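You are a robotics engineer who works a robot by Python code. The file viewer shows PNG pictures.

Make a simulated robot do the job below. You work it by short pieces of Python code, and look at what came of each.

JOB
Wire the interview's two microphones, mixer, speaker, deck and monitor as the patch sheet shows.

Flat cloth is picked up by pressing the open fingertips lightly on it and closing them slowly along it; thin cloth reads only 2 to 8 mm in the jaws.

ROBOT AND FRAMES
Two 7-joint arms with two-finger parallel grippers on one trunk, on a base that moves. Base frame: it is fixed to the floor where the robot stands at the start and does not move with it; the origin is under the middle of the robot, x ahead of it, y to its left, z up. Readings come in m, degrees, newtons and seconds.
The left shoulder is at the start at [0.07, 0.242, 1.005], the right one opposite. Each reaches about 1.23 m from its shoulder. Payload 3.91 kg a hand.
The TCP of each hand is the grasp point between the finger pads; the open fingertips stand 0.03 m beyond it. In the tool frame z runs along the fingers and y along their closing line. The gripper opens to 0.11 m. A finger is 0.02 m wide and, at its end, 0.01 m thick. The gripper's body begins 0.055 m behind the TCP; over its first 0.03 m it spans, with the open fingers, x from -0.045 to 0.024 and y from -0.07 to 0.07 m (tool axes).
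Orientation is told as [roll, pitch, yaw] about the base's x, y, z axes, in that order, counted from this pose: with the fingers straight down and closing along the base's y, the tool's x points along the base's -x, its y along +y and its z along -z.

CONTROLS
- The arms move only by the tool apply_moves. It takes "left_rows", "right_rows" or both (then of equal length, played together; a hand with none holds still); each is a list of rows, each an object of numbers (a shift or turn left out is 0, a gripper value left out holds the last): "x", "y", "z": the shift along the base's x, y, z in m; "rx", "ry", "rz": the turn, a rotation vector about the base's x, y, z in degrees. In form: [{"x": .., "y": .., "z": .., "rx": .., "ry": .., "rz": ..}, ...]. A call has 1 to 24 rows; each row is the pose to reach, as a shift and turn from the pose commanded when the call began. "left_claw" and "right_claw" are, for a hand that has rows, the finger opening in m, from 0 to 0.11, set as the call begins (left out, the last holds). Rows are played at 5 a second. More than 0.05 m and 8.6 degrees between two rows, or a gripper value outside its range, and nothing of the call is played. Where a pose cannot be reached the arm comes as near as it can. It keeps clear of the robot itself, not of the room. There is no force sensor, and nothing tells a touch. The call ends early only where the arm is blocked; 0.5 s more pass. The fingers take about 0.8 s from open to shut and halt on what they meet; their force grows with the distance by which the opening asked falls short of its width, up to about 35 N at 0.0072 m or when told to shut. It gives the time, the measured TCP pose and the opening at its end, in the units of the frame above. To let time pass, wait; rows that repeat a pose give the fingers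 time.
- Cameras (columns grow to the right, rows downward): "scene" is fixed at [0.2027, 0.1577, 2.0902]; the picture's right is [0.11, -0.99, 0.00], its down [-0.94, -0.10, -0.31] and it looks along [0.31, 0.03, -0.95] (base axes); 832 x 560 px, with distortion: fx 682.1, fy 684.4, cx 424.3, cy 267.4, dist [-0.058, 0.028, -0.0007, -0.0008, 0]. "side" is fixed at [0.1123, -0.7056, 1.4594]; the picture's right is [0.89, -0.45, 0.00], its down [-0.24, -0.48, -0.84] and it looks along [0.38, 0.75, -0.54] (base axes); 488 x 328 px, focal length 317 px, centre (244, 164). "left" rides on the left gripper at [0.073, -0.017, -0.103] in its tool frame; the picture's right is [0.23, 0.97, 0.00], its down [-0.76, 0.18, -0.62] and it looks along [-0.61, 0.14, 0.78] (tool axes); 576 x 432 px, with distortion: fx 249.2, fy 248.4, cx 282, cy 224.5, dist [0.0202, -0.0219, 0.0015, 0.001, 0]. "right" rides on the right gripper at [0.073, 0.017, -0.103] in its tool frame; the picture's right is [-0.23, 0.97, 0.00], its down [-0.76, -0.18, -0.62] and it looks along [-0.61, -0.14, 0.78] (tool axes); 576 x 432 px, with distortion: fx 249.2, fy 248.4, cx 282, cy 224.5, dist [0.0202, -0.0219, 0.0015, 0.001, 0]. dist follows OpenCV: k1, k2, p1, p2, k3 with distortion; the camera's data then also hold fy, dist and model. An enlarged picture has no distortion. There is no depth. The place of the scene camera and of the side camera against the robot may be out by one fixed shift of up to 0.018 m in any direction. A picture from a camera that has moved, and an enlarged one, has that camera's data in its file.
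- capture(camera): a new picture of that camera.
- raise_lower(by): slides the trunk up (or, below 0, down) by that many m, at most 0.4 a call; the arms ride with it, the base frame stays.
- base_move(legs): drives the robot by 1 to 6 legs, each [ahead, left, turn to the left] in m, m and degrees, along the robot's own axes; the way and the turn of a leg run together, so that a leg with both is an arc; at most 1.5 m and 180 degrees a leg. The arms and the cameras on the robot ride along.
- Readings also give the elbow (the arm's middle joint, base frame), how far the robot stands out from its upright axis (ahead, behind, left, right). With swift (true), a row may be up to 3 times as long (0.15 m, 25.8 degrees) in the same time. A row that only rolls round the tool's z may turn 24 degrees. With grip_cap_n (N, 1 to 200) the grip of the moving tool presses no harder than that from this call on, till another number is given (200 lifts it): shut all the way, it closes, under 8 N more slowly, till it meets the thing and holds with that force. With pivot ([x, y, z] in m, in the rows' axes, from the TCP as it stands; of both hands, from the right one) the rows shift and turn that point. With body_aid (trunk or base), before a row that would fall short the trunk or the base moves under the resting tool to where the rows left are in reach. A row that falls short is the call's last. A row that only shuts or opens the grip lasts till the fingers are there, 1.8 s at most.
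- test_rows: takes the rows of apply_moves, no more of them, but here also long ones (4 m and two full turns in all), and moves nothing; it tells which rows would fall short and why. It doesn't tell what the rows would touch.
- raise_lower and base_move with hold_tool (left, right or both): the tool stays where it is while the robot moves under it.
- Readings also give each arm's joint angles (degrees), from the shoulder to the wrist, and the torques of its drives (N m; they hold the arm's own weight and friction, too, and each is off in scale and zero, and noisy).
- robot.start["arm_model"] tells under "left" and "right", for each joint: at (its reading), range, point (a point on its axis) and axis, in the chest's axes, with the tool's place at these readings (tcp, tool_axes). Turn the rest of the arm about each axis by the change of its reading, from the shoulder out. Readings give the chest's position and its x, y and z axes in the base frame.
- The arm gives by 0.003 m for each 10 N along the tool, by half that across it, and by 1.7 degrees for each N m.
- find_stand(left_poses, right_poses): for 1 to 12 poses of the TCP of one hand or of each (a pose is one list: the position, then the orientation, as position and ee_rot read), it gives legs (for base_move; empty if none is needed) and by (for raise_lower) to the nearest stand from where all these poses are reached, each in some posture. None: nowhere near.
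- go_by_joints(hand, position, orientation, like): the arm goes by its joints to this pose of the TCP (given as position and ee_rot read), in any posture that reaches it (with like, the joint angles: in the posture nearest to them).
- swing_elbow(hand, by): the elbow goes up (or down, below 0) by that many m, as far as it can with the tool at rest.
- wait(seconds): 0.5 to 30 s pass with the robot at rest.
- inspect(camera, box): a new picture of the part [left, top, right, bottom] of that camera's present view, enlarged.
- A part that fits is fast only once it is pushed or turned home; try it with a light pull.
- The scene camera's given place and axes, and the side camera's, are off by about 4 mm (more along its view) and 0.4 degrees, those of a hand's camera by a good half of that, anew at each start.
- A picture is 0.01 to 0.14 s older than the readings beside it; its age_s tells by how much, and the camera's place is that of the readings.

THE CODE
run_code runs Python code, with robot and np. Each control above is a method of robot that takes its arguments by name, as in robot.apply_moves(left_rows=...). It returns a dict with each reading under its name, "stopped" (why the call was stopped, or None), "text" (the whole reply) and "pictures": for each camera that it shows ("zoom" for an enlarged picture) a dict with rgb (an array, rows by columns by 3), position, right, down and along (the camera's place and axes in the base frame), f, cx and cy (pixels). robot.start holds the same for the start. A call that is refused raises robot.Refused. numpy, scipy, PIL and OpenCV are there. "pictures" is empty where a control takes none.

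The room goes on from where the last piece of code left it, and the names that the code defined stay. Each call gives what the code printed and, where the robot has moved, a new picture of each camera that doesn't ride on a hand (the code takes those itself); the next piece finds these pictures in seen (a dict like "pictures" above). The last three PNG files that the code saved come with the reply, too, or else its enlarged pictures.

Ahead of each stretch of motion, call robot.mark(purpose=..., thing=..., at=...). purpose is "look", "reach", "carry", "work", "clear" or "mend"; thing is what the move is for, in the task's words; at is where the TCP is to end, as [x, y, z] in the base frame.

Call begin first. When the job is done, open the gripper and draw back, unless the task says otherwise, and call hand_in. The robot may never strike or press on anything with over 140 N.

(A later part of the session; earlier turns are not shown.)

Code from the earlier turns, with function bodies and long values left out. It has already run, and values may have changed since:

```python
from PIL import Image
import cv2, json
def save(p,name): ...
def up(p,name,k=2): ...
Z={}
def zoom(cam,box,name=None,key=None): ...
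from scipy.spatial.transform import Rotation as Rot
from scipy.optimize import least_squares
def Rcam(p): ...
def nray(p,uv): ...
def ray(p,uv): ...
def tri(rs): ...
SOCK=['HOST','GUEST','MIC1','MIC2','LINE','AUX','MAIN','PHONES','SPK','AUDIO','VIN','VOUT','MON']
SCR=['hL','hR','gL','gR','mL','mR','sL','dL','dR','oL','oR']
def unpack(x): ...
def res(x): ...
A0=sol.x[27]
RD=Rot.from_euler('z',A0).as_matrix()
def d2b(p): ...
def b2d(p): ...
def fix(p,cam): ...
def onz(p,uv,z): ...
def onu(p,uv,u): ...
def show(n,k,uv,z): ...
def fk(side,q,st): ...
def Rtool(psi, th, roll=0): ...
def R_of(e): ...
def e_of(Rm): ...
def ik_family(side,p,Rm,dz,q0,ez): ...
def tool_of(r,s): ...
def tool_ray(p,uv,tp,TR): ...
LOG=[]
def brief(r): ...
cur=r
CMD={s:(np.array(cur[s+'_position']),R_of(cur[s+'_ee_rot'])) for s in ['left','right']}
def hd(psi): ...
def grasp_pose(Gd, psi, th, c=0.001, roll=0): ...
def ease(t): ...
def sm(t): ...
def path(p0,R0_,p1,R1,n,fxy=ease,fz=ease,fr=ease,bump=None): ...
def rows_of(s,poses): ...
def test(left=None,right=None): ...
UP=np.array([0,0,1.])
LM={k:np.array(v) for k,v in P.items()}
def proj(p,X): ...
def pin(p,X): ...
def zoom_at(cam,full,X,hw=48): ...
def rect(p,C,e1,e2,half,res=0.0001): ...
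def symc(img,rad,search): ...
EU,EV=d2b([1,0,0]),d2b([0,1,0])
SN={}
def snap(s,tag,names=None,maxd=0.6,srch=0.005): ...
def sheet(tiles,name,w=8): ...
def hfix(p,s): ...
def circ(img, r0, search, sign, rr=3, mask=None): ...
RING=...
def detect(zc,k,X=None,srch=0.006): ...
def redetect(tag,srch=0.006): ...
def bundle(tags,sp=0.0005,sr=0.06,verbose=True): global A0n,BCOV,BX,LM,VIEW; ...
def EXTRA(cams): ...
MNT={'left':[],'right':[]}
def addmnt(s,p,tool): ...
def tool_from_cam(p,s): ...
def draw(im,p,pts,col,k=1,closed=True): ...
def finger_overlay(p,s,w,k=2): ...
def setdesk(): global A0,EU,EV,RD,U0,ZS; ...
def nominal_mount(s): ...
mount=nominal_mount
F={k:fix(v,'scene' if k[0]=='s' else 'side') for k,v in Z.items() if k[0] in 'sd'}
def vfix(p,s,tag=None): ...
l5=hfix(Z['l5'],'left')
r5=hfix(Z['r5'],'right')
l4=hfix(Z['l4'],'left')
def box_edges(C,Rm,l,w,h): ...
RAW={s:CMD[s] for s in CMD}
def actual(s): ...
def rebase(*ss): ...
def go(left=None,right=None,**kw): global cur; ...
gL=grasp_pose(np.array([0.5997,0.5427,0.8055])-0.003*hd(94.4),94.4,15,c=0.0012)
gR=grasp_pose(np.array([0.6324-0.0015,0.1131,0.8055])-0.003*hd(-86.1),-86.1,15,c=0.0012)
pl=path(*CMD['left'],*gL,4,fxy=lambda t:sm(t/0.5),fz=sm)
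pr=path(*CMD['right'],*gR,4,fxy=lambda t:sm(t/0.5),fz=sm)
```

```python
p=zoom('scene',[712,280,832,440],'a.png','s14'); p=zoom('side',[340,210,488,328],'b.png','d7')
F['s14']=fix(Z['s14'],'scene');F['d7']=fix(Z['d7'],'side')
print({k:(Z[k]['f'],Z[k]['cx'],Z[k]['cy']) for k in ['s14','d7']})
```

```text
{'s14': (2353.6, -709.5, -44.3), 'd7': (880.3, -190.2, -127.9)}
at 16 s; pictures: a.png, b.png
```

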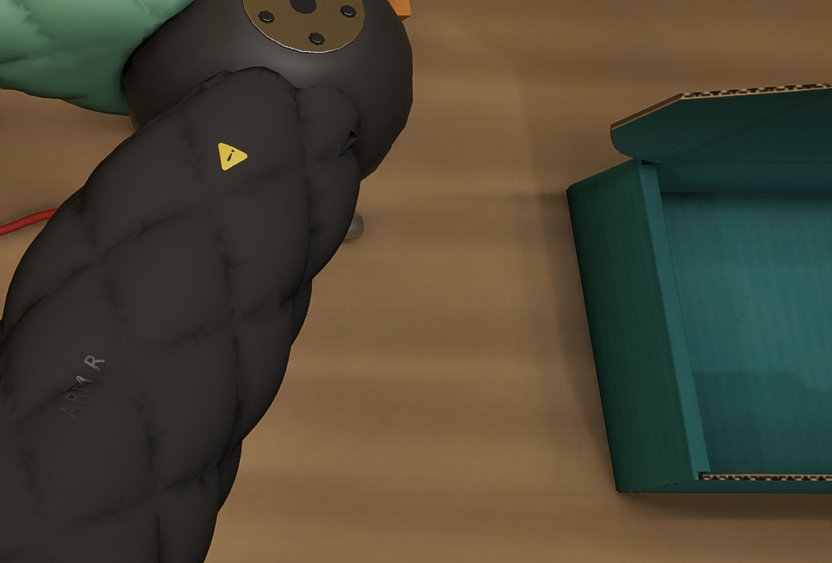

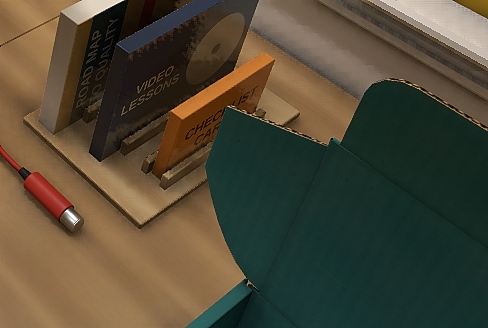

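```python
for a,b in [((640,160),(248,283)),((680,95),(227,108)),((611,128),(207,175))]:
    X,e=tri([ray(F['s14'],a),ray(F['d7'],b)]);print(b2d(X),e)
for t in ['L3','L4','R3','R4']:
    SN[t]['obs']={k:v for k,v in SN[t]['obs'].items() if v[1]>0.65}
def best_tool(rec):
    s=rec['side']; a=tool_from_cam(rec['full'],s); b=rec['tool']
    return (a[0]+b[0])/2,Rot.from_matrix([a[1],b[1]]).mean().as_matrix()
def recam(rec):
    # replace the noisy camera pose by the mean of the camera and TCP readings
    if rec.get('avg'): return
    tp,TR=best_tool(rec); t,Rm=mount(rec['side']); rec['pose']=(tp,TR); rec['avg']=True
    for p in [rec['full']]+list(rec['zooms'].values()):
        p['position']=tp+TR@t; p['right'],p['down'],p['along']=(TR@Rm).T
for t in SN: recam(SN[t])
# fingertip constraints on the hand cameras (measured in the zoomed views)
FT=[('left',Z['l6'],(309/2,212/2),(0.01,-0.021,0.03),1),('left',Z['l6'],(808/2,321/2),(0.01,0.021,0.03),-1),
    ('right',Z['r6'],(294/2,289/2),(0.01,-0.022,0.03),1),('right',Z['r6'],(833/2,173/2),(0.01,0.022,0.03),-1)]
def EXTRA(cams):
    r=[]
    for s in ['left','right']:
        t,Rm=mount(s); c=cams[2 if s=='left' else 3]; o=t+Rm@c[:3]; R_=Rm@Rot.from_rotvec(c[3:]).as_matrix(); pts=[]
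        for s_,p,uv,X,sg in FT:
            if s_==s:
                d=R_@nray(p,uv); pts.append(o+d*(0.03-o[2])/d[2])
        m=np.mean(pts,0); r+=[m[1]/0.00015,(m[0]-0.0098)/0.0003]
    return r
bundle(list(SN),sp=0.0007,sr=0.1); setdesk()
for k in SOCK: print(k,b2d(LM[k]))
```

```text
[ 0.4986 -0.5849  0.873 ] [np.float64(0.2), np.float64(0.2)]
[ 0.4982 -0.5321  1.0024] [np.float64(1.4), np.float64(1.4)]
[ 0.4985 -0.5348  0.9367] [np.float64(1.3), np.float64(1.3)]
  L1 shift [-0.16 -0.34  0.12] turn [0.033 0.025 0.014] res mm [0.07 0.02 0.03 0.03 0.05 0.04 0.01 0.03 0.06 0.08 0.02 0.17 0.15 0.14 0.1 ]
  R1 shift [ 0.12 -0.03  0.09] turn [-0.008 -0.02  -0.023] res mm [0.05 0.05 0.02 0.05 0.03 0.01]
  L2 shift [0.11 0.44 0.04] turn [ 0.036  0.012 -0.059] res mm [0.05 0.01 0.1  0.06 0.09]
  R2 shift [ 0.2   0.   -0.03] turn [-0.008 -0.007 -0.01 ] res mm [0.02 0.07 0.05]
  L3 shift [ 0.38 -0.08 -0.07] turn [-0.029 -0.007 -0.006] res mm [0.01 0.08 0.03 0.05]
  R3 shift [ 0.08 -0.51 -0.24] turn [-0.012 -0.001 -0.008] res mm [0.02 0.11]
  L4 shift [-0.36 -0.05  0.41] turn [0.003 0.018 0.038] res mm [0.03 0.06 0.07 0.05]
  R4 shift [-0.37  0.65 -0.26] turn [0.025 0.021 0.005] res mm [0.01 0.09]
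cost 14.2 233 angle 5.9373149076698155 u0,zs,u1,zc [0.6959 0.8314 0.6898 0.8024] sd [0.5657 0.7482 0.5639 0.8202]
left [-0.59 -0.89 -2.79] [0.085 0.189 0.169] sd [0.28 0.4  0.6 ] [0.1  0.09 0.1 ]
right [-0.69  0.25  2.45] [-0.129 -0.121  0.043] sd [0.33 0.43 0.76] [0.12 0.11 0.1 ]
HOST [0.6959 0.6421 0.8314]
GUEST [0.6959 0.5418 0.8314]
MIC1 [0.6959 0.4537 0.8314]
MIC2 [0.6959 0.4057 0.8314]
LINE [0.6959 0.3585 0.8314]
AUX [0.6959 0.3155 0.8314]
MAIN [0.6959 0.2724 0.8314]
PHONES [0.6959 0.2294 0.8314]
SPK [0.6959 0.1413 0.8314]
AUDIO [0.6959 0.0512 0.8314]
VIN [ 0.6959 -0.0038  0.8314]
VOUT [ 0.6959 -0.0588  0.8314]
MON [ 0.6959 -0.1739  0.8314]
at 16 s; pictures: none, as the robot has not moved
```

```python
from scipy.interpolate import CubicSpline, PchipInterpolator
ZT=0.7995
def refined(tag):
    tp,TR=SN[tag]['pose']; t,Rm=mount(SN[tag]['side']); vw=VIEW[tag]
    TR2=Rot.from_rotvec(vw[3:]).as_matrix()@TR
    return tp+TR@t+vw[:3]-TR2@t,TR2
def in_view(p,tag):
    # picture p, taken at stop `tag`, with the refined pose and calibrated camera
    s=SN[tag]['side']; tp,TR=refined(tag); return cam_at(p,s,tp,TR)
def cam_at(p,s,tp,TR):
    t,Rm=mount(s); q=dict(p); q['position']=tp+TR@t; q['right'],q['down'],q['along']=(TR@Rm).T; return hfix(q,s)
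def Rplug(psi,pitch=0): return RD@Rot.from_euler('zy',[0,0]).as_matrix()@Rot.from_euler('z',psi,degrees=True).as_matrix()@Rot.from_euler('y',-pitch,degrees=True).as_matrix()
PLUG={'white':dict(l=.030,w=.021,h=.011,tl=.009,tw=.014,th=.0045,r=.0055),
      'yellow':dict(l=.036,r=.007,tl=.030,tr=.00318),'green':dict(l=.028,r=.006,tl=.014,tr=.00175),'xlr':dict(l=.043,r=.0095,tl=.014,tr=.0077)}
def plug_lines(kind,Pf,Rm):
    m=PLUG[kind]; ex=Rm[:,0]; Ls=[]
    an=np.linspace(0,2*np.pi,49); ring=lambda x,r:[Pf+Rm@np.array([x,r*np.cos(a),r*np.sin(a)]) for a in an]
    if kind=='white':
        Ls+=box_edges(Pf-ex*m['l']/2,Rm,m['l'],m['w'],m['h'])+box_edges(Pf+ex*m['tl']/2,Rm,m['tl'],m['tw'],m['th'])
    else:
        Ls+=[ring(0,m['r']),ring(-m['l'],m['r']),ring(m['tl'],m['tr'])]
    Ls+=[ring(-m['l']-.012,.0034),[Pf-ex*(m['l']+.012),Pf+ex*m['tl']]]
    return Ls
def overlay(p,lines,k=2,gain=1.3,col=(0,255,0),im=None):
    if im is None: im=cv2.resize(cv2.convertScaleAbs(p['rgb'],alpha=gain),None,fx=k,fy=k,interpolation=cv2.INTER_CUBIC)
    for L in lines: draw(im,p,list(L),col,k,False)
    return im
HOLD={}
def set_hold(s,tag,kind,Pf_d,psi):
    tp,TR=refined(tag); f=TR.T@(d2b(Pf_d)-tp); Rp=TR.T@Rplug(psi)
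    # the pads centre the plug and square it
    ex=Rp[:,0].copy(); ex[1]=0; ex/=np.linalg.norm(ex); ey=np.array([0,1.,0]); print('off centre',f[1]); f[1]=0
    HOLD[s]=dict(kind=kind,f=f,R=np.array([ex,ey,np.cross(ex,ey)]).T); print(s,f,'lean',np.degrees(np.arctan2(ex[2],-ex[0])))
def held(s,tp,TR): return tp+TR@HOLD[s]['f'],TR@HOLD[s]['R']
def tool_for(s,Pf,Rp):
    TR=Rp@HOLD[s]['R'].T; return Pf-TR@HOLD[s]['f'],TR
F={k:fix(v,'scene' if k[0]=='s' else 'side') for k,v in Z.items() if k[0] in 'sd'}
l5=in_view(Z['l5'],'L2');r5=in_view(Z['r5'],'R2');l6=in_view(Z['l6'],'L3');r6=in_view(Z['r6'],'R3')
cl=[b2d(tri([ray(F['s12'],a),ray(l5,b)])[0]) for a,b in [((445,297),(248,100)),((443,415),(352,125)),((264,427),(314,240)),((267,309),(221,221))]]
cr=[b2d(tri([ray(F['s13'],a),ray(r5,b)])[0]) for a,b in [((381,220),(337,86)),((387,335),(229,110)),((562,323),(266,230)),((555,208),(360,209))]]
print(np.mean(cl,0),np.mean(cr,0))
PfL=np.mean(cl,0)+0.015*hd(94.4);PfL[2]=0.805; PfR=np.mean(cr,0)+0.015*hd(-86.1);PfR[2]=0.805
set_hold('left','L4','white',PfL,94.4);set_hold('right','R4','white',PfR,-86.1)
Image.fromarray(np.hstack([overlay(l6,plug_lines('white',d2b(PfL),Rplug(94.4)))[100:700,300:850],overlay(r6,plug_lines('white',d2b(PfR),Rplug(-86.1)))[50:650,300:850]])).save('a.png')
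Image.fromarray(np.hstack([overlay(in_view(Z['l7'],'L4'),plug_lines('white',*held('left',*refined('L4'))))[:,250:900],overlay(in_view(Z['r7'],'R4'),plug_lines('white',*held('right',*refined('R4'))))[:,250:900]])).save('b.png')
```

```text
[0.5989 0.5428 0.8108] [0.6314 0.1136 0.81  ]
off centre -7.228091479864542e-05
left [-0.0179  0.      0.0332] lean 15.055028658289926
off centre 0.0014984741844237715
right [-0.017   0.      0.0339] lean 15.275943828701307
at 16 s; pictures: a.png, b.png
```

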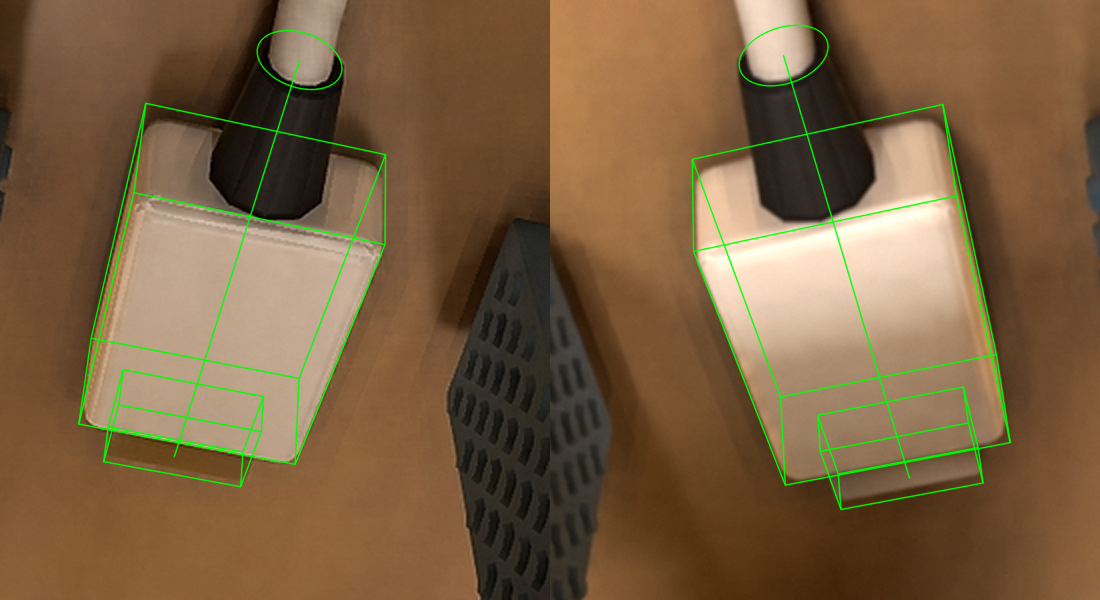

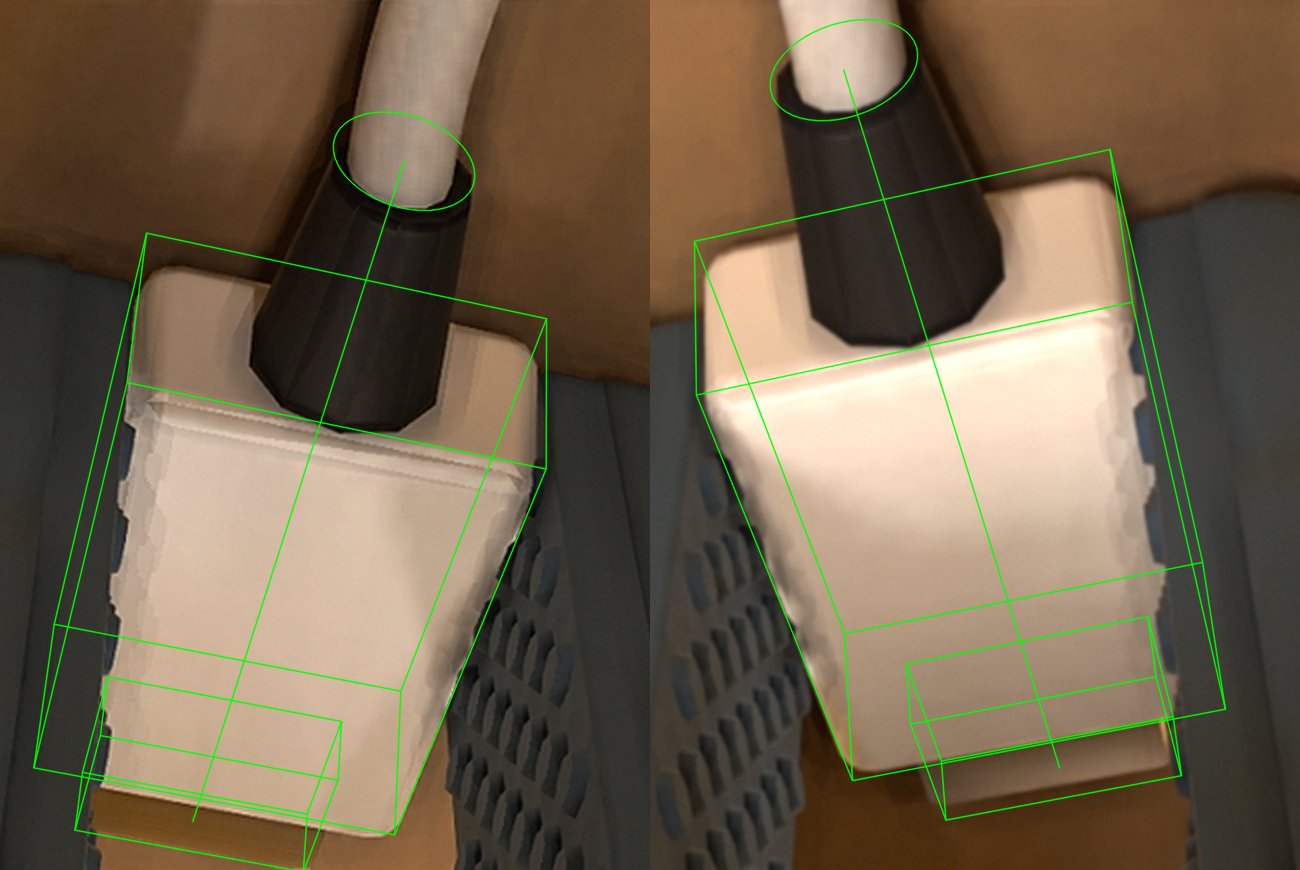

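```python
PfL[2]=0.8058;PfR[2]=0.8055
set_hold('left','L4','white',PfL,94.4);set_hold('right','R4','white',PfR,-86.1)
CMD['left']=refined('L4');CMD['right']=refined('R4')
def spline(s,ts,pts,R1,n,fr=None,te=ease):
    # pts: base-frame TCP waypoints after the present one
    p0,R0_=CMD[s]; cs=PchipInterpolator([0]+list(ts),np.array([p0]+list(pts))); rv=Rot.from_matrix(R1@R0_.T).as_rotvec(); fr=fr or ease
    return [(cs(te(i/n)),Rot.from_rotvec(rv*fr(i/n)).as_matrix()@R0_) for i in range(1,n+1)]
def before(s,k,gap,dv=0,dz=0,pitch=0):
    m=PLUG[HOLD[s]['kind']]; return tool_for(s,LM[k]-EU*(gap+m['tl'])+EV*dv+UP*dz,Rplug(0,pitch))
eR=before('right','MON',0.010); eL=before('left','VOUT',0.035,dv=0.095,dz=0.06)
print(b2d(eR[0]),b2d(eL[0]))
n=24; fr=lambda t:ease((t-0.05)/0.7)
pr=spline('right',[0.2,0.5,0.78,1],[d2b([0.60,0.11,0.92]),d2b([0.61,-0.04,0.99]),d2b([0.648,-0.170,0.935]),eR[0]],eR[1],n,fr)
pl=spline('left',[0.2,0.5,0.78,1],[d2b([0.595,0.47,0.92]),d2b([0.60,0.24,0.99]),d2b([0.618,0.06,0.955]),eL[0]],eL[1],n,fr)
def boot(s,pose):
    Pf,Rp=held(s,*pose); return Pf-Rp[:,0]*(PLUG[HOLD[s]['kind']]['l']+0.012)
def showpath(pl,pr):
    for a,b in zip(pl,pr): print(np.round(b2d(a[0]),3),np.round(b2d(b[0]),3),'boots',round(np.linalg.norm(boot('left',a)-boot('right',b)),3))
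print(np.linalg.norm(boot('left',CMD['left'])-boot('right',CMD['right'])))
showpath(pl,pr); test(pl,pr)
```

```text
off centre -7.432798764571803e-05
left [-0.0181  0.      0.0324] lean 15.055028658289926
off centre 0.0014961092599923523
right [-0.0171  0.      0.0334] lean 15.275943828701307
[ 0.6516 -0.1739  0.8591] [0.626  0.0362 0.918 ]
0.37647698221728104
[0.599 0.528 0.844] [0.624 0.124 0.845] boots 0.372
[0.599 0.522 0.859] [0.618 0.123 0.859] boots 0.366
[0.598 0.513 0.874] [0.612 0.122 0.874] boots 0.359
[0.597 0.502 0.89 ] [0.606 0.119 0.891] boots 0.35
[0.596 0.486 0.906] [0.602 0.115 0.906] boots 0.34
[0.595 0.469 0.921] [0.6   0.11  0.921] boots 0.329
[0.594 0.444 0.936] [0.6   0.098 0.935] boots 0.317
[0.594 0.41  0.951] [0.6   0.078 0.951] boots 0.305
[0.595 0.369 0.965] [0.602 0.05  0.965] boots 0.294
[0.596 0.324 0.978] [0.604 0.019 0.978] boots 0.283
[0.598 0.28  0.987] [ 0.607 -0.012  0.987] boots 0.273
[0.6  0.24 0.99] [ 0.61 -0.04  0.99] boots 0.264
[0.603 0.201 0.988] [ 0.616 -0.068  0.987] boots 0.257
[0.606 0.16  0.983] [ 0.624 -0.099  0.979] boots 0.25
[0.61  0.121 0.975] [ 0.633 -0.129  0.968] boots 0.244
[0.613 0.089 0.967] [ 0.641 -0.152  0.955] boots 0.24
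[0.616 0.068 0.959] [ 0.646 -0.167  0.942] boots 0.235
[0.619 0.057 0.953] [ 0.648 -0.171  0.931] boots 0.231
[0.621 0.05  0.946] [ 0.65  -0.172  0.918] boots 0.225
[0.623 0.044 0.939] [ 0.65  -0.173  0.905] boots 0.222
[0.624 0.04  0.933] [ 0.651 -0.173  0.892] boots 0.22
[0.625 0.038 0.927] [ 0.651 -0.174  0.88 ] boots 0.219
[0.626 0.037 0.922] [ 0.652 -0.174  0.869] boots 0.219
[0.626 0.036 0.918] [ 0.652 -0.174  0.859] boots 0.22
every row is in reach
at 16 s; pictures: scene, side
```

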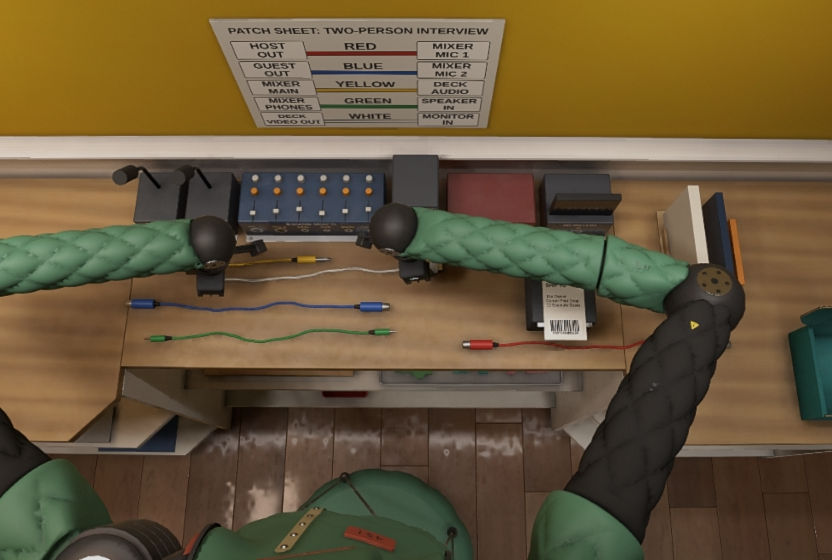

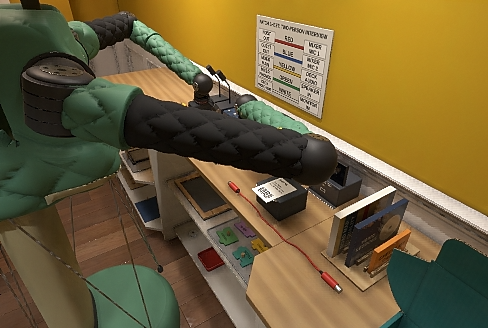

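```python
robot.mark(purpose='carry',thing='white lead to MONITOR IN',at=list(eR[0]))
r=go(pl,pr)
a=snap('left','L5');b=snap('right','R5'); recam(a);recam(b)
up(a['full'],'a.png');up(b['full'],'b.png')
sheet(redetect('L5')+redetect('R5'),'c.png')
```

```text
t 22.4 stopped None chest [-0.0159, 0.2448, 1.215]
  left [0.6266 0.0357 0.9196] w 0.0198 q [95.6, 13.0, -107.6, 110.3, 73.7, -76.2, 106.9] elbow [0.634 0.515 1.258]
      err [ 0.5 -0.6  1.6] [-0.39 -0.21  0.1 ] raw [-2.  -1.1  2.9] [-0.05 -0.06  0.22] tq [35.67, -1.49, 19.26, -0.98, -0.25, -0.15, -0.23]
  right [ 0.6537 -0.1732  0.8599] w 0.02 q [79.3, 66.5, -96.5, 118.3, -114.2, 67.8, -128.8] elbow [ 0.236 -0.504  1.164]
      err [2.1 0.7 0.8] [-0.11  0.37 -0.12] raw [ 1.5 -0.7  2.6] [-0.27  0.18 -0.17] tq [27.77, 8.92, 16.42, 1.96, -0.22, -0.41, 0.02]
L5 cam in tool [ 0.0733 -0.0168 -0.1044] [ 0.06 -0.2  -0.12]
R5 cam in tool [ 0.0722  0.0185 -0.1031] [ 0.08 -0.01  0.03]
at 22 s; pictures: scene, side, a.png, b.png, c.png
```

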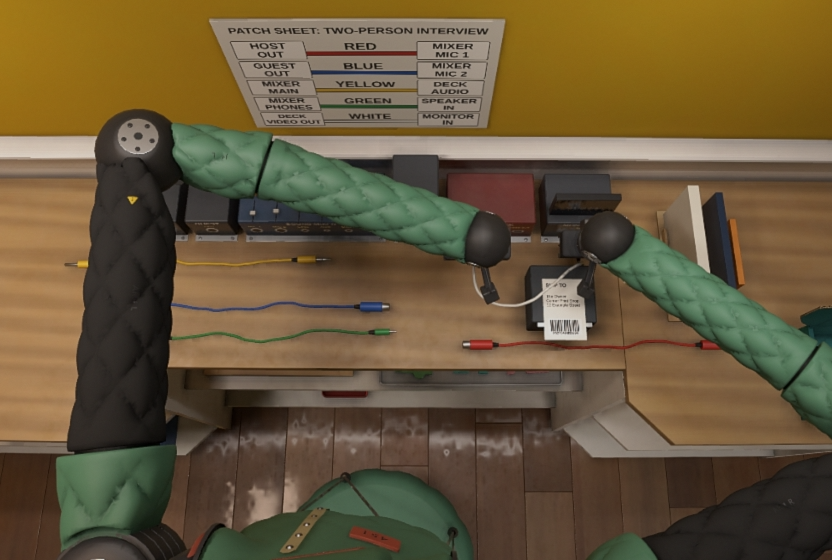

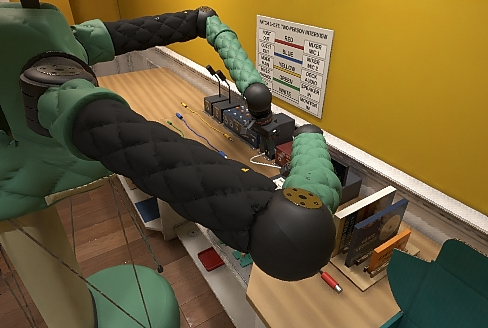

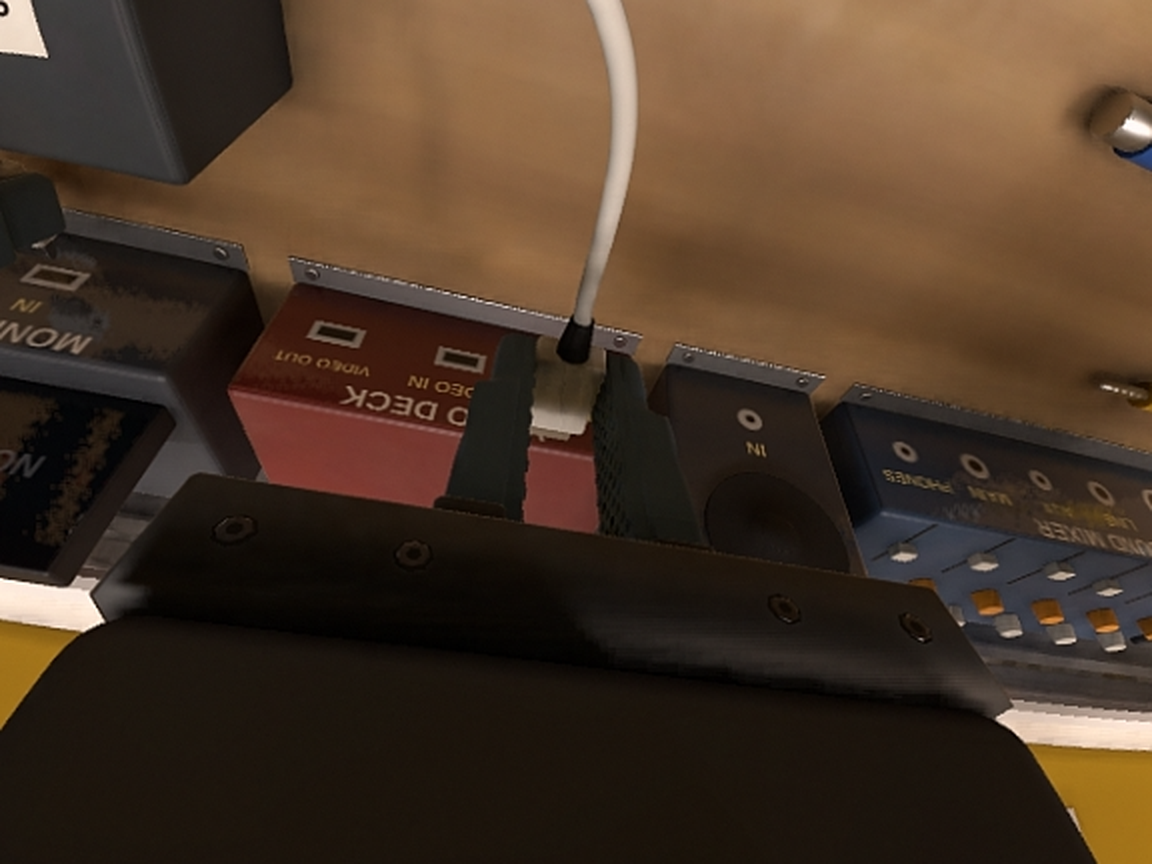

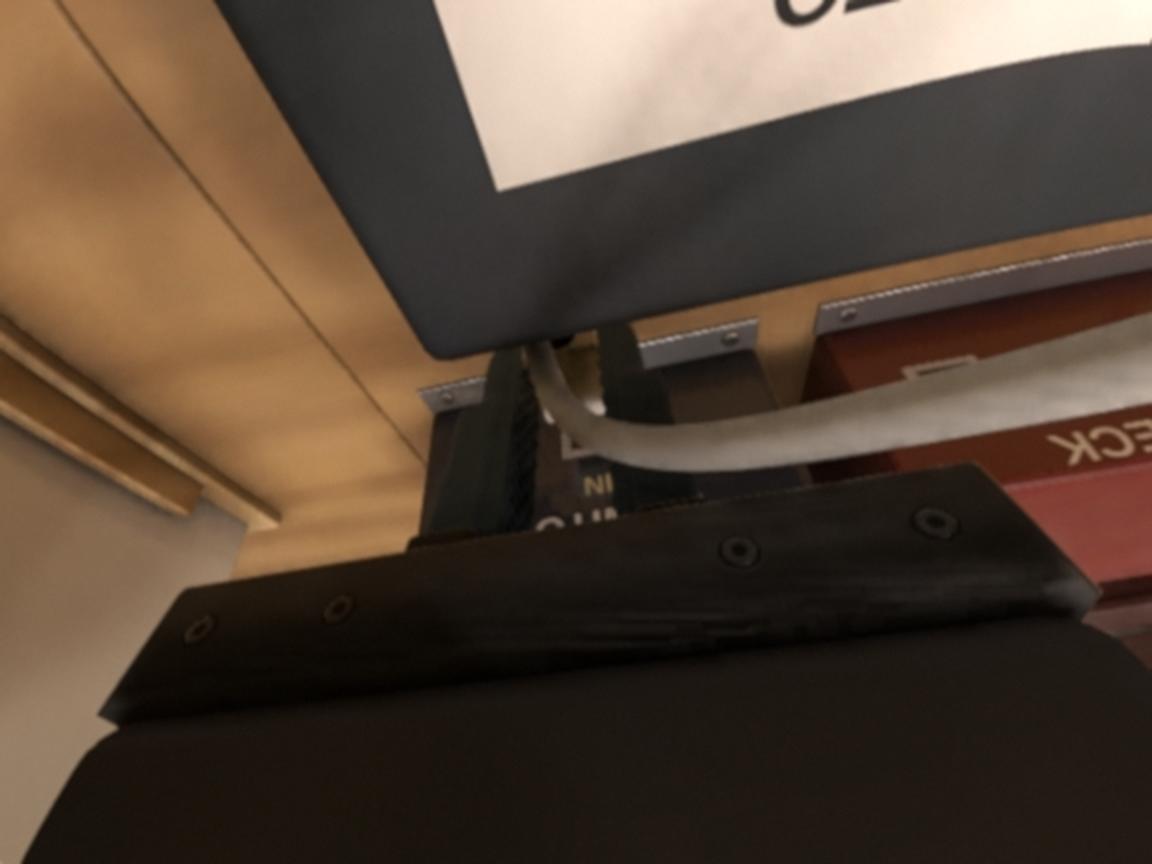

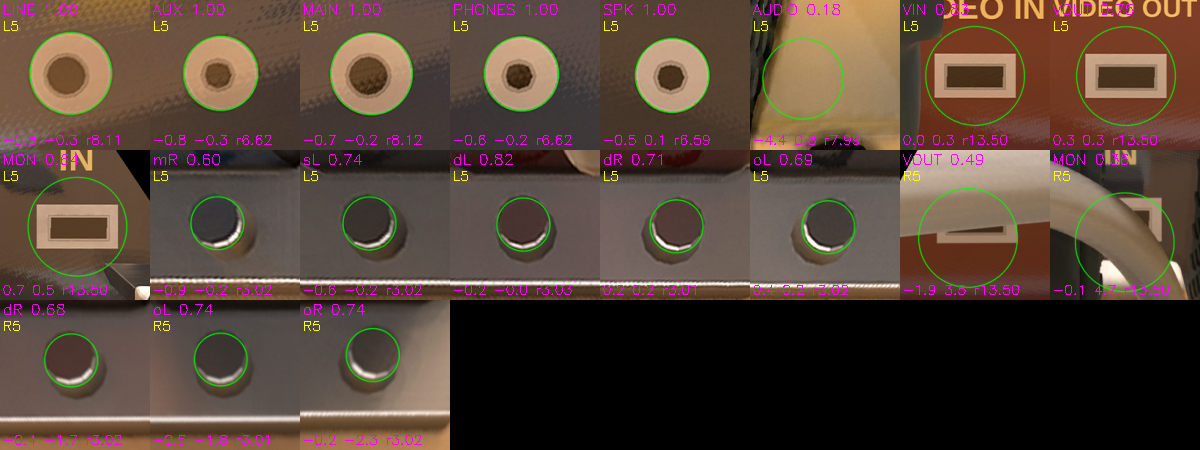

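```python
for k in ['VOUT','MON']: SN['R5']['obs'].pop(k)
bundle(list(SN),sp=0.0007,sr=0.1); setdesk()
Z['r8']=zoom('right',[240,160,336,232]); Z['l8']=zoom('left',[0,95,72,149]); Z['s15']=zoom('scene',[535,205,615,259]); Z['l9']=zoom('left',[235,145,335,220])
def sock_lines(k):
    X=LM[k]; an=np.linspace(0,2*np.pi,49)
    if k in RING: return [[X+r*(np.cos(a)*EV+np.sin(a)*UP) for a in an] for r in ({12:(.0121,.0083),8:(.0081,.0037),6:(.0066,.0022)}[int(round(RING[k]*1000))])]
    return [[X+a*w*EV+b*h*UP for a,b in[(1,1),(1,-1),(-1,-1),(-1,1),(1,1)]] for w,h in[(.011,.0062),(.0075,.0028)]]
pl_=plug_lines('white',*held('right',*refined('R5')))
def ov2(p,pl_,k,kk=2,gain=1.5):
    im=overlay(p,pl_,kk,gain); return overlay(p,sock_lines(k),kk,col=(255,0,255),im=im)
Image.fromarray(ov2(in_view(Z['r8'],'R5'),pl_,'MON',gain=2)).save('a.png')
Image.fromarray(ov2(in_view(Z['l8'],'L5'),pl_,'MON',gain=2)).save('b.png')
Image.fromarray(ov2(fix(Z['s15'],'scene'),pl_,'MON',gain=1.6)).save('c.png')
Pf,Rp=held('right',*refined('R5')); print(b2d(Pf+Rp[:,0]*0.009-LM['MON'])*1000,np.degrees(Rot.from_matrix(RD.T@Rp).as_rotvec()))
```

```text
L1 shift [-0.32 -0.29  0.14] turn [ 0.046  0.035 -0.008] res mm [0.09 0.03 0.02 0.03 0.05 0.04 0.01 0.02 0.08 0.1  0.05 0.17 0.18 0.11 0.07]
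  R1 shift [0.19 0.03 0.16] turn [-0.015 -0.032  0.018] res mm [0.06 0.08 0.   0.04 0.05 0.03]
  L2 shift [0.07 0.39 0.14] turn [ 0.043  0.013 -0.052] res mm [0.05 0.01 0.1  0.06 0.08]
  R2 shift [ 0.25 -0.03 -0.1 ] turn [-0.017 -0.011 -0.003] res mm [0.03 0.1  0.06]
  L3 shift [ 0.39 -0.1   0.08] turn [-0.018 -0.009 -0.001] res mm [0.02 0.07 0.03 0.04]
  R3 shift [ 0.18 -0.6  -0.32] turn [-0.014 -0.003 -0.007] res mm [0.02 0.15]
  L4 shift [-0.35 -0.07  0.56] turn [0.013 0.016 0.044] res mm [0.03 0.07 0.08 0.05]
  R4 shift [-0.26  0.55 -0.35] turn [0.024 0.019 0.005] res mm [0.   0.05]
  L5 shift [ 0.6   0.28 -0.06] turn [-0.007 -0.008  0.022] res mm [0.02 0.01 0.01 0.04 0.09 0.04 0.03 0.02 0.1  0.11 0.11 0.14]
  R5 shift [-0.77 -0.08 -0.18] turn [ 0.031  0.046 -0.039] res mm [0.07 0.06 0.13]
cost 18.0 275 angle 5.983246818818181 u0,zs,u1,zc [0.6961 0.8317 0.69   0.8028] sd [0.4219 0.5789 0.421  0.6104]
left [-0.56 -0.85 -2.58] [0.088 0.195 0.098] sd [0.23 0.39 0.53] [0.09 0.07 0.07]
right [-0.83  0.22  1.91] [-0.155 -0.078  0.074] sd [0.31 0.43 0.6 ] [0.12 0.1  0.09]
[-9.6947 -0.6396 -0.2138] [-0.0654  0.4166 -0.1755]
at 22 s; pictures: a.png, b.png, c.png
```

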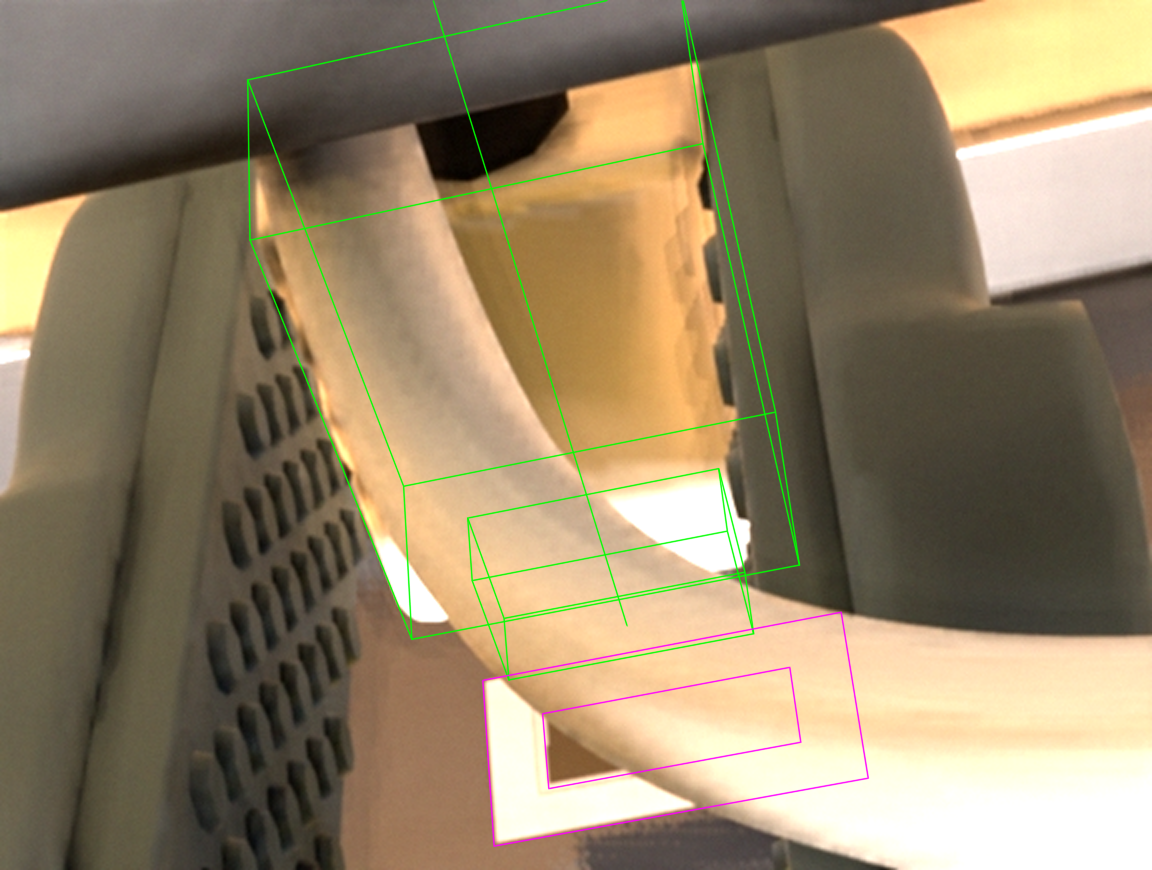

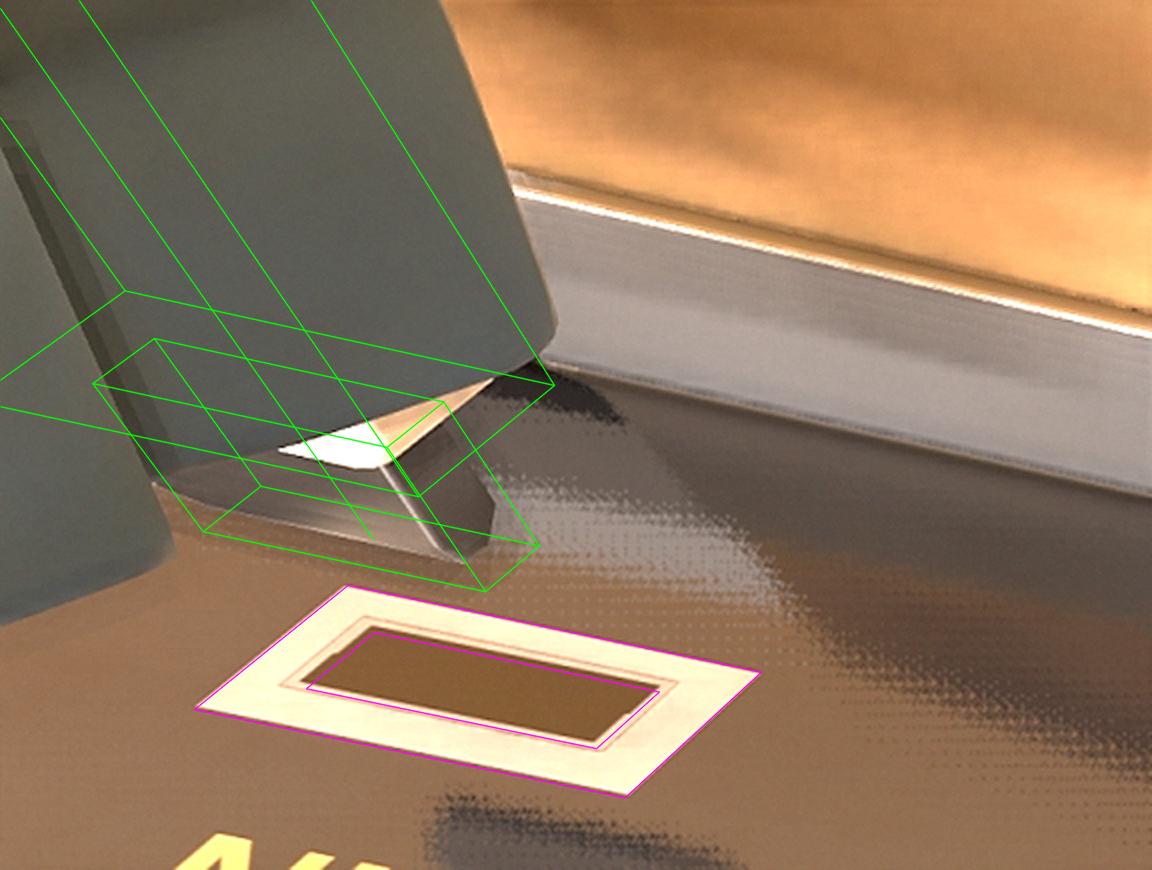

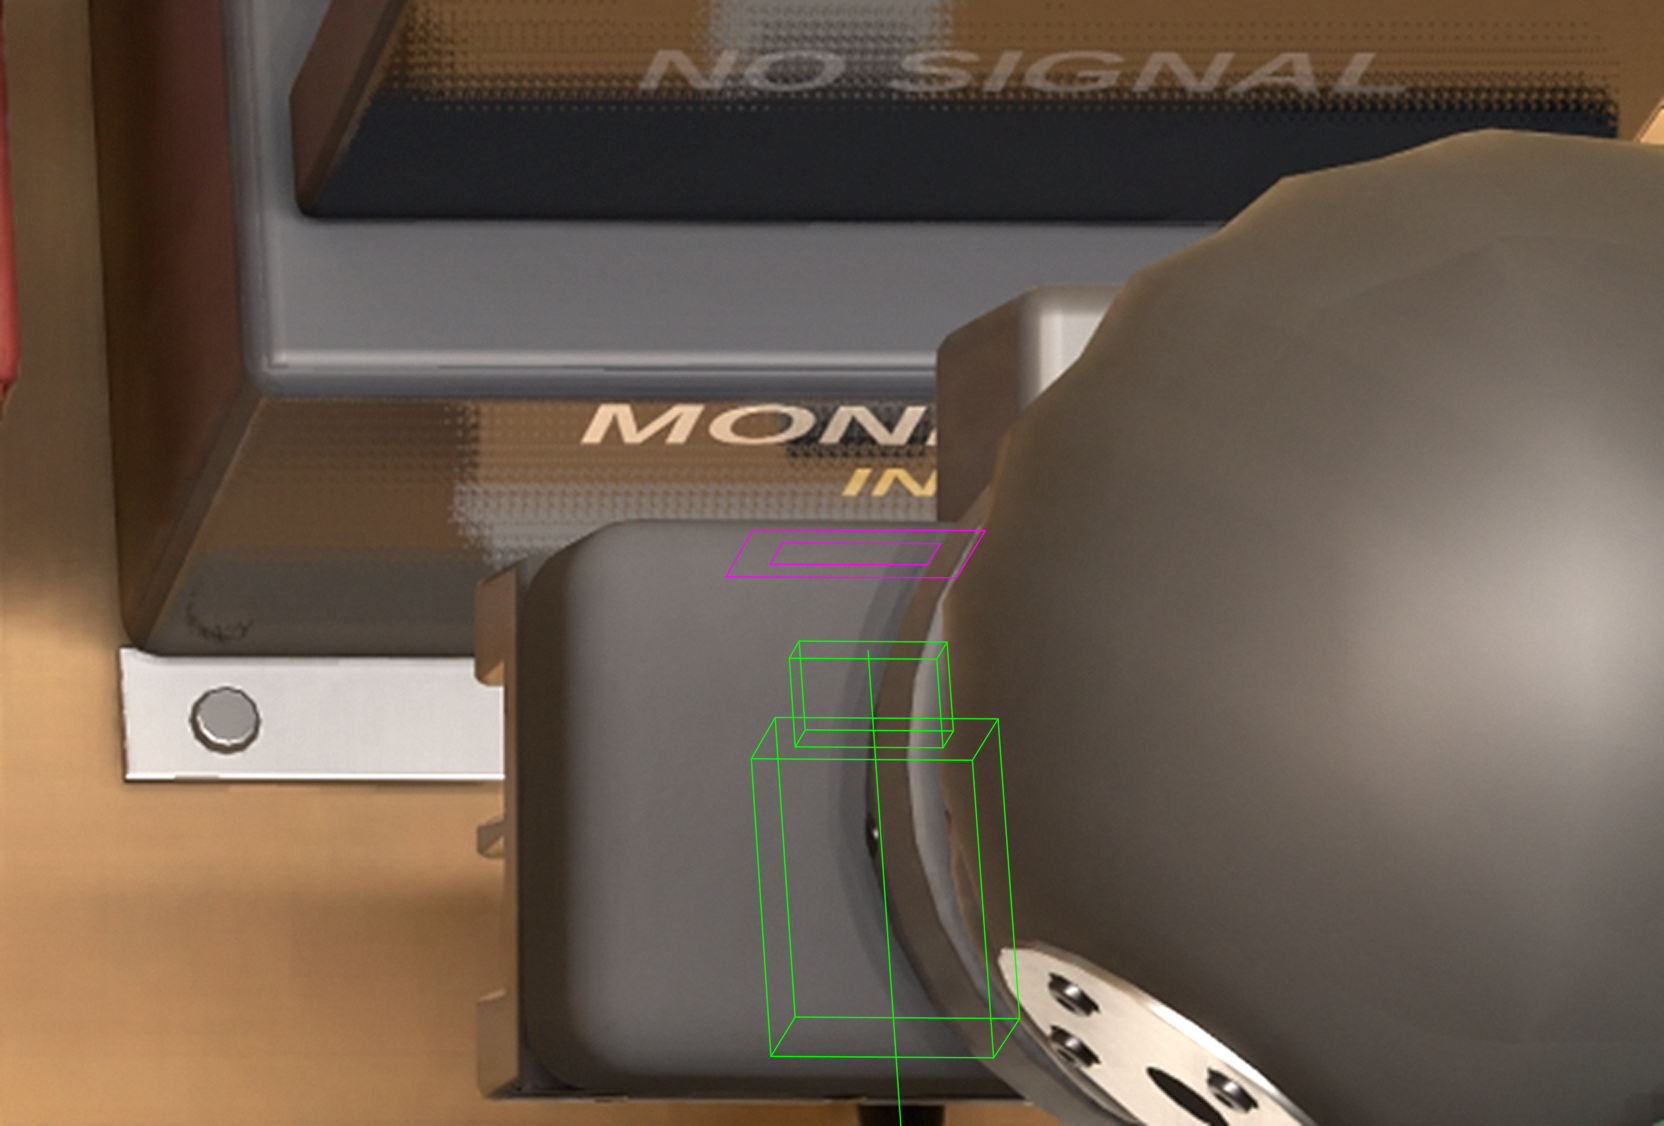

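```python
def adjust_hold(s,tool,dtip_d,dyaw=0,dpitch=0):
    tp,TR=tool; Pf,Rp=held(s,tp,TR); tl=PLUG[HOLD[s]['kind']]['tl']; tip=Pf+Rp[:,0]*tl+d2b(dtip_d)
    Rp=Rp@Rot.from_euler('zy',[dyaw,-dpitch],degrees=True).as_matrix()
    HOLD[s]['R']=TR.T@Rp; HOLD[s]['f']=TR.T@(tip-Rp[:,0]*tl-tp)
adjust_hold('right',refined('R5'),[-0.0013,-0.00075,0.0003],dyaw=-0.7)
CMD['right']=refined('R5'); CMD['left']=refined('L5')
def feed(s,k,gap,n,dv=0,dz=0,pitch=0,done=0.45):
    # straight in along the socket's axis; the sideways error is taken out in the first part
    e=before(s,k,gap,dv,dz,pitch); p0,R0_=CMD[s]; d=e[0]-p0; du=d@EU; lat=d-du*EU; rv=Rot.from_matrix(e[1]@R0_.T).as_rotvec()
    return [(p0+EU*du*ease(i/n)+lat*sm(i/n/done),Rot.from_rotvec(rv*sm(i/n/done)).as_matrix()@R0_) for i in range(1,n+1)]
pr=feed('right','MON',-0.002,5)
robot.mark(purpose='work',thing='white plug into MONITOR IN',at=list(pr[-1][0]))
r=go(None,pr)
def look(s,tag,names=None,minq=0.62,drop=()):
    a=snap(s,tag,names); recam(a); redetect(tag,0.004)
    a['obs']={k:v for k,v in a['obs'].items() if v[1]>(0.7 if k in ('VIN','VOUT','MON') else 0.8 if k in SOCK else minq) and k not in drop}
    pose_fit(tag); return a
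def pose_fit(tag,sp=0.0007,sr=0.1):
    rec=SN[tag]; p=hfix(rec['full'],rec['side']); R_=Rcam(p)
    def f(x,rep=False):
        o=p['position']+x[:3]; Rm=Rot.from_rotvec(x[3:]).as_matrix()@R_; r=[];e={}
        for k,(nn,ql,_) in rec['obs'].items():
            q=(LM[k]-o)@Rm; d=q[:2]/q[2]-nn; r+=list(d/np.hypot(0.0003,(0.0002 if k in SCR else 0.00008)/q[2])); e[k]=round(float(np.linalg.norm(d)*q[2]*1000),2)
        if rep: print(' ',tag,'shift',np.round(b2d(x[:3])*1000,2),'turn',np.round(np.degrees(x[3:]),2),e)
        return np.array(r+list(x[:3]/sp)+list(x[3:]/np.radians(sr)))
    so=least_squares(f,np.zeros(6),x_scale=0.001,loss='soft_l1',f_scale=1.5); VIEW[tag]=so.x; f(so.x,True)
def report(s,tag,k):
    Pf,Rp=held(s,*refined(tag)); tl=PLUG[HOLD[s]['kind']]['tl']
    print('tip - socket mm',np.round(b2d(Pf+Rp[:,0]*tl-LM[k])*1000,2),'front gap',round(-b2d(Pf-LM[k])[0]*1000,2),'roll,pitchdown,yaw',np.round(np.degrees(Rot.from_matrix(RD.T@Rp).as_rotvec()),2),'| hand - cmd',np.round(b2d(refined(tag)[0]-CMD[s][0])*1000,2))
a=look('left','L6',drop=['MON']);b=look('right','R6',drop=['MON'])
report('right','R6','MON')
Z['r8']=zoom('right',[240,160,336,232]); Z['l8']=zoom('left',[0,95,72,149])
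pl_=plug_lines('white',*held('right',*refined('R6')))
Image.fromarray(ov2(in_view(Z['r8'],'R6'),pl_,'MON',gain=2)).save('a.png')
Image.fromarray(ov2(in_view(Z['l8'],'L6'),pl_,'MON',gain=2)).save('b.png')
```

```text
t 23.7 stopped None chest [-0.0161, 0.2447, 1.215]
  left [0.6264 0.035  0.9196] w 0.0198 q [95.6, 13.0, -107.6, 110.3, 73.7, -76.2, 106.9] elbow [0.635 0.515 1.258]
      err [-1.  -0.3  0.9] [ 0.02 -0.09 -0.01] raw [-2.2 -1.3  3. ] [-0.05 -0.07  0.22] tq [35.55, -1.02, 19.67, -0.7, -0.23, -0.02, -0.19]
  right [ 0.6641 -0.1727  0.8582] w 0.0199 q [79.1, 65.7, -96.2, 117.1, -114.2, 67.2, -130.0] elbow [ 0.242 -0.502  1.161]
      err [-1.  1. -1.] [ 0.07 -0.29 -0.05] raw [-0.7 -0.5  1.2] [-0.17 -0.06 -0.23] tq [29.1, 7.53, 17.5, 2.13, -0.61, -1.01, -0.07]
L6 cam in tool [ 0.0734 -0.0168 -0.1044] [ 0.05 -0.21 -0.11]
  L6 shift [ 0.62  0.25 -0.09] turn [0.01 0.   0.03] {'LINE': 0.01, 'AUX': 0.01, 'MAIN': 0.01, 'PHONES': 0.04, 'SPK': 0.08, 'VIN': 0.08, 'VOUT': 0.01, 'mR': 0.11, 'sL': 0.1, 'dL': 0.11, 'dR': 0.07, 'oL': 0.09}
R6 cam in tool [ 0.0729  0.0173 -0.1014] [ 0.01 -0.07  0.06]
  R6 shift [-0.06 -0.29  0.08] turn [ 0.02  0.01 -0.03] {'VOUT': 0.03, 'dR': 0.11, 'oL': 0.08, 'oR': 0.02}
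tip - socket mm [ 0.71  0.56 -0.07] front gap 8.29 roll,pitchdown,yaw [ 0.05 -0.25 -0.04] | hand - cmd [-1.4   0.55 -0.22]
at 24 s; pictures: scene, side, a.png, b.png
```

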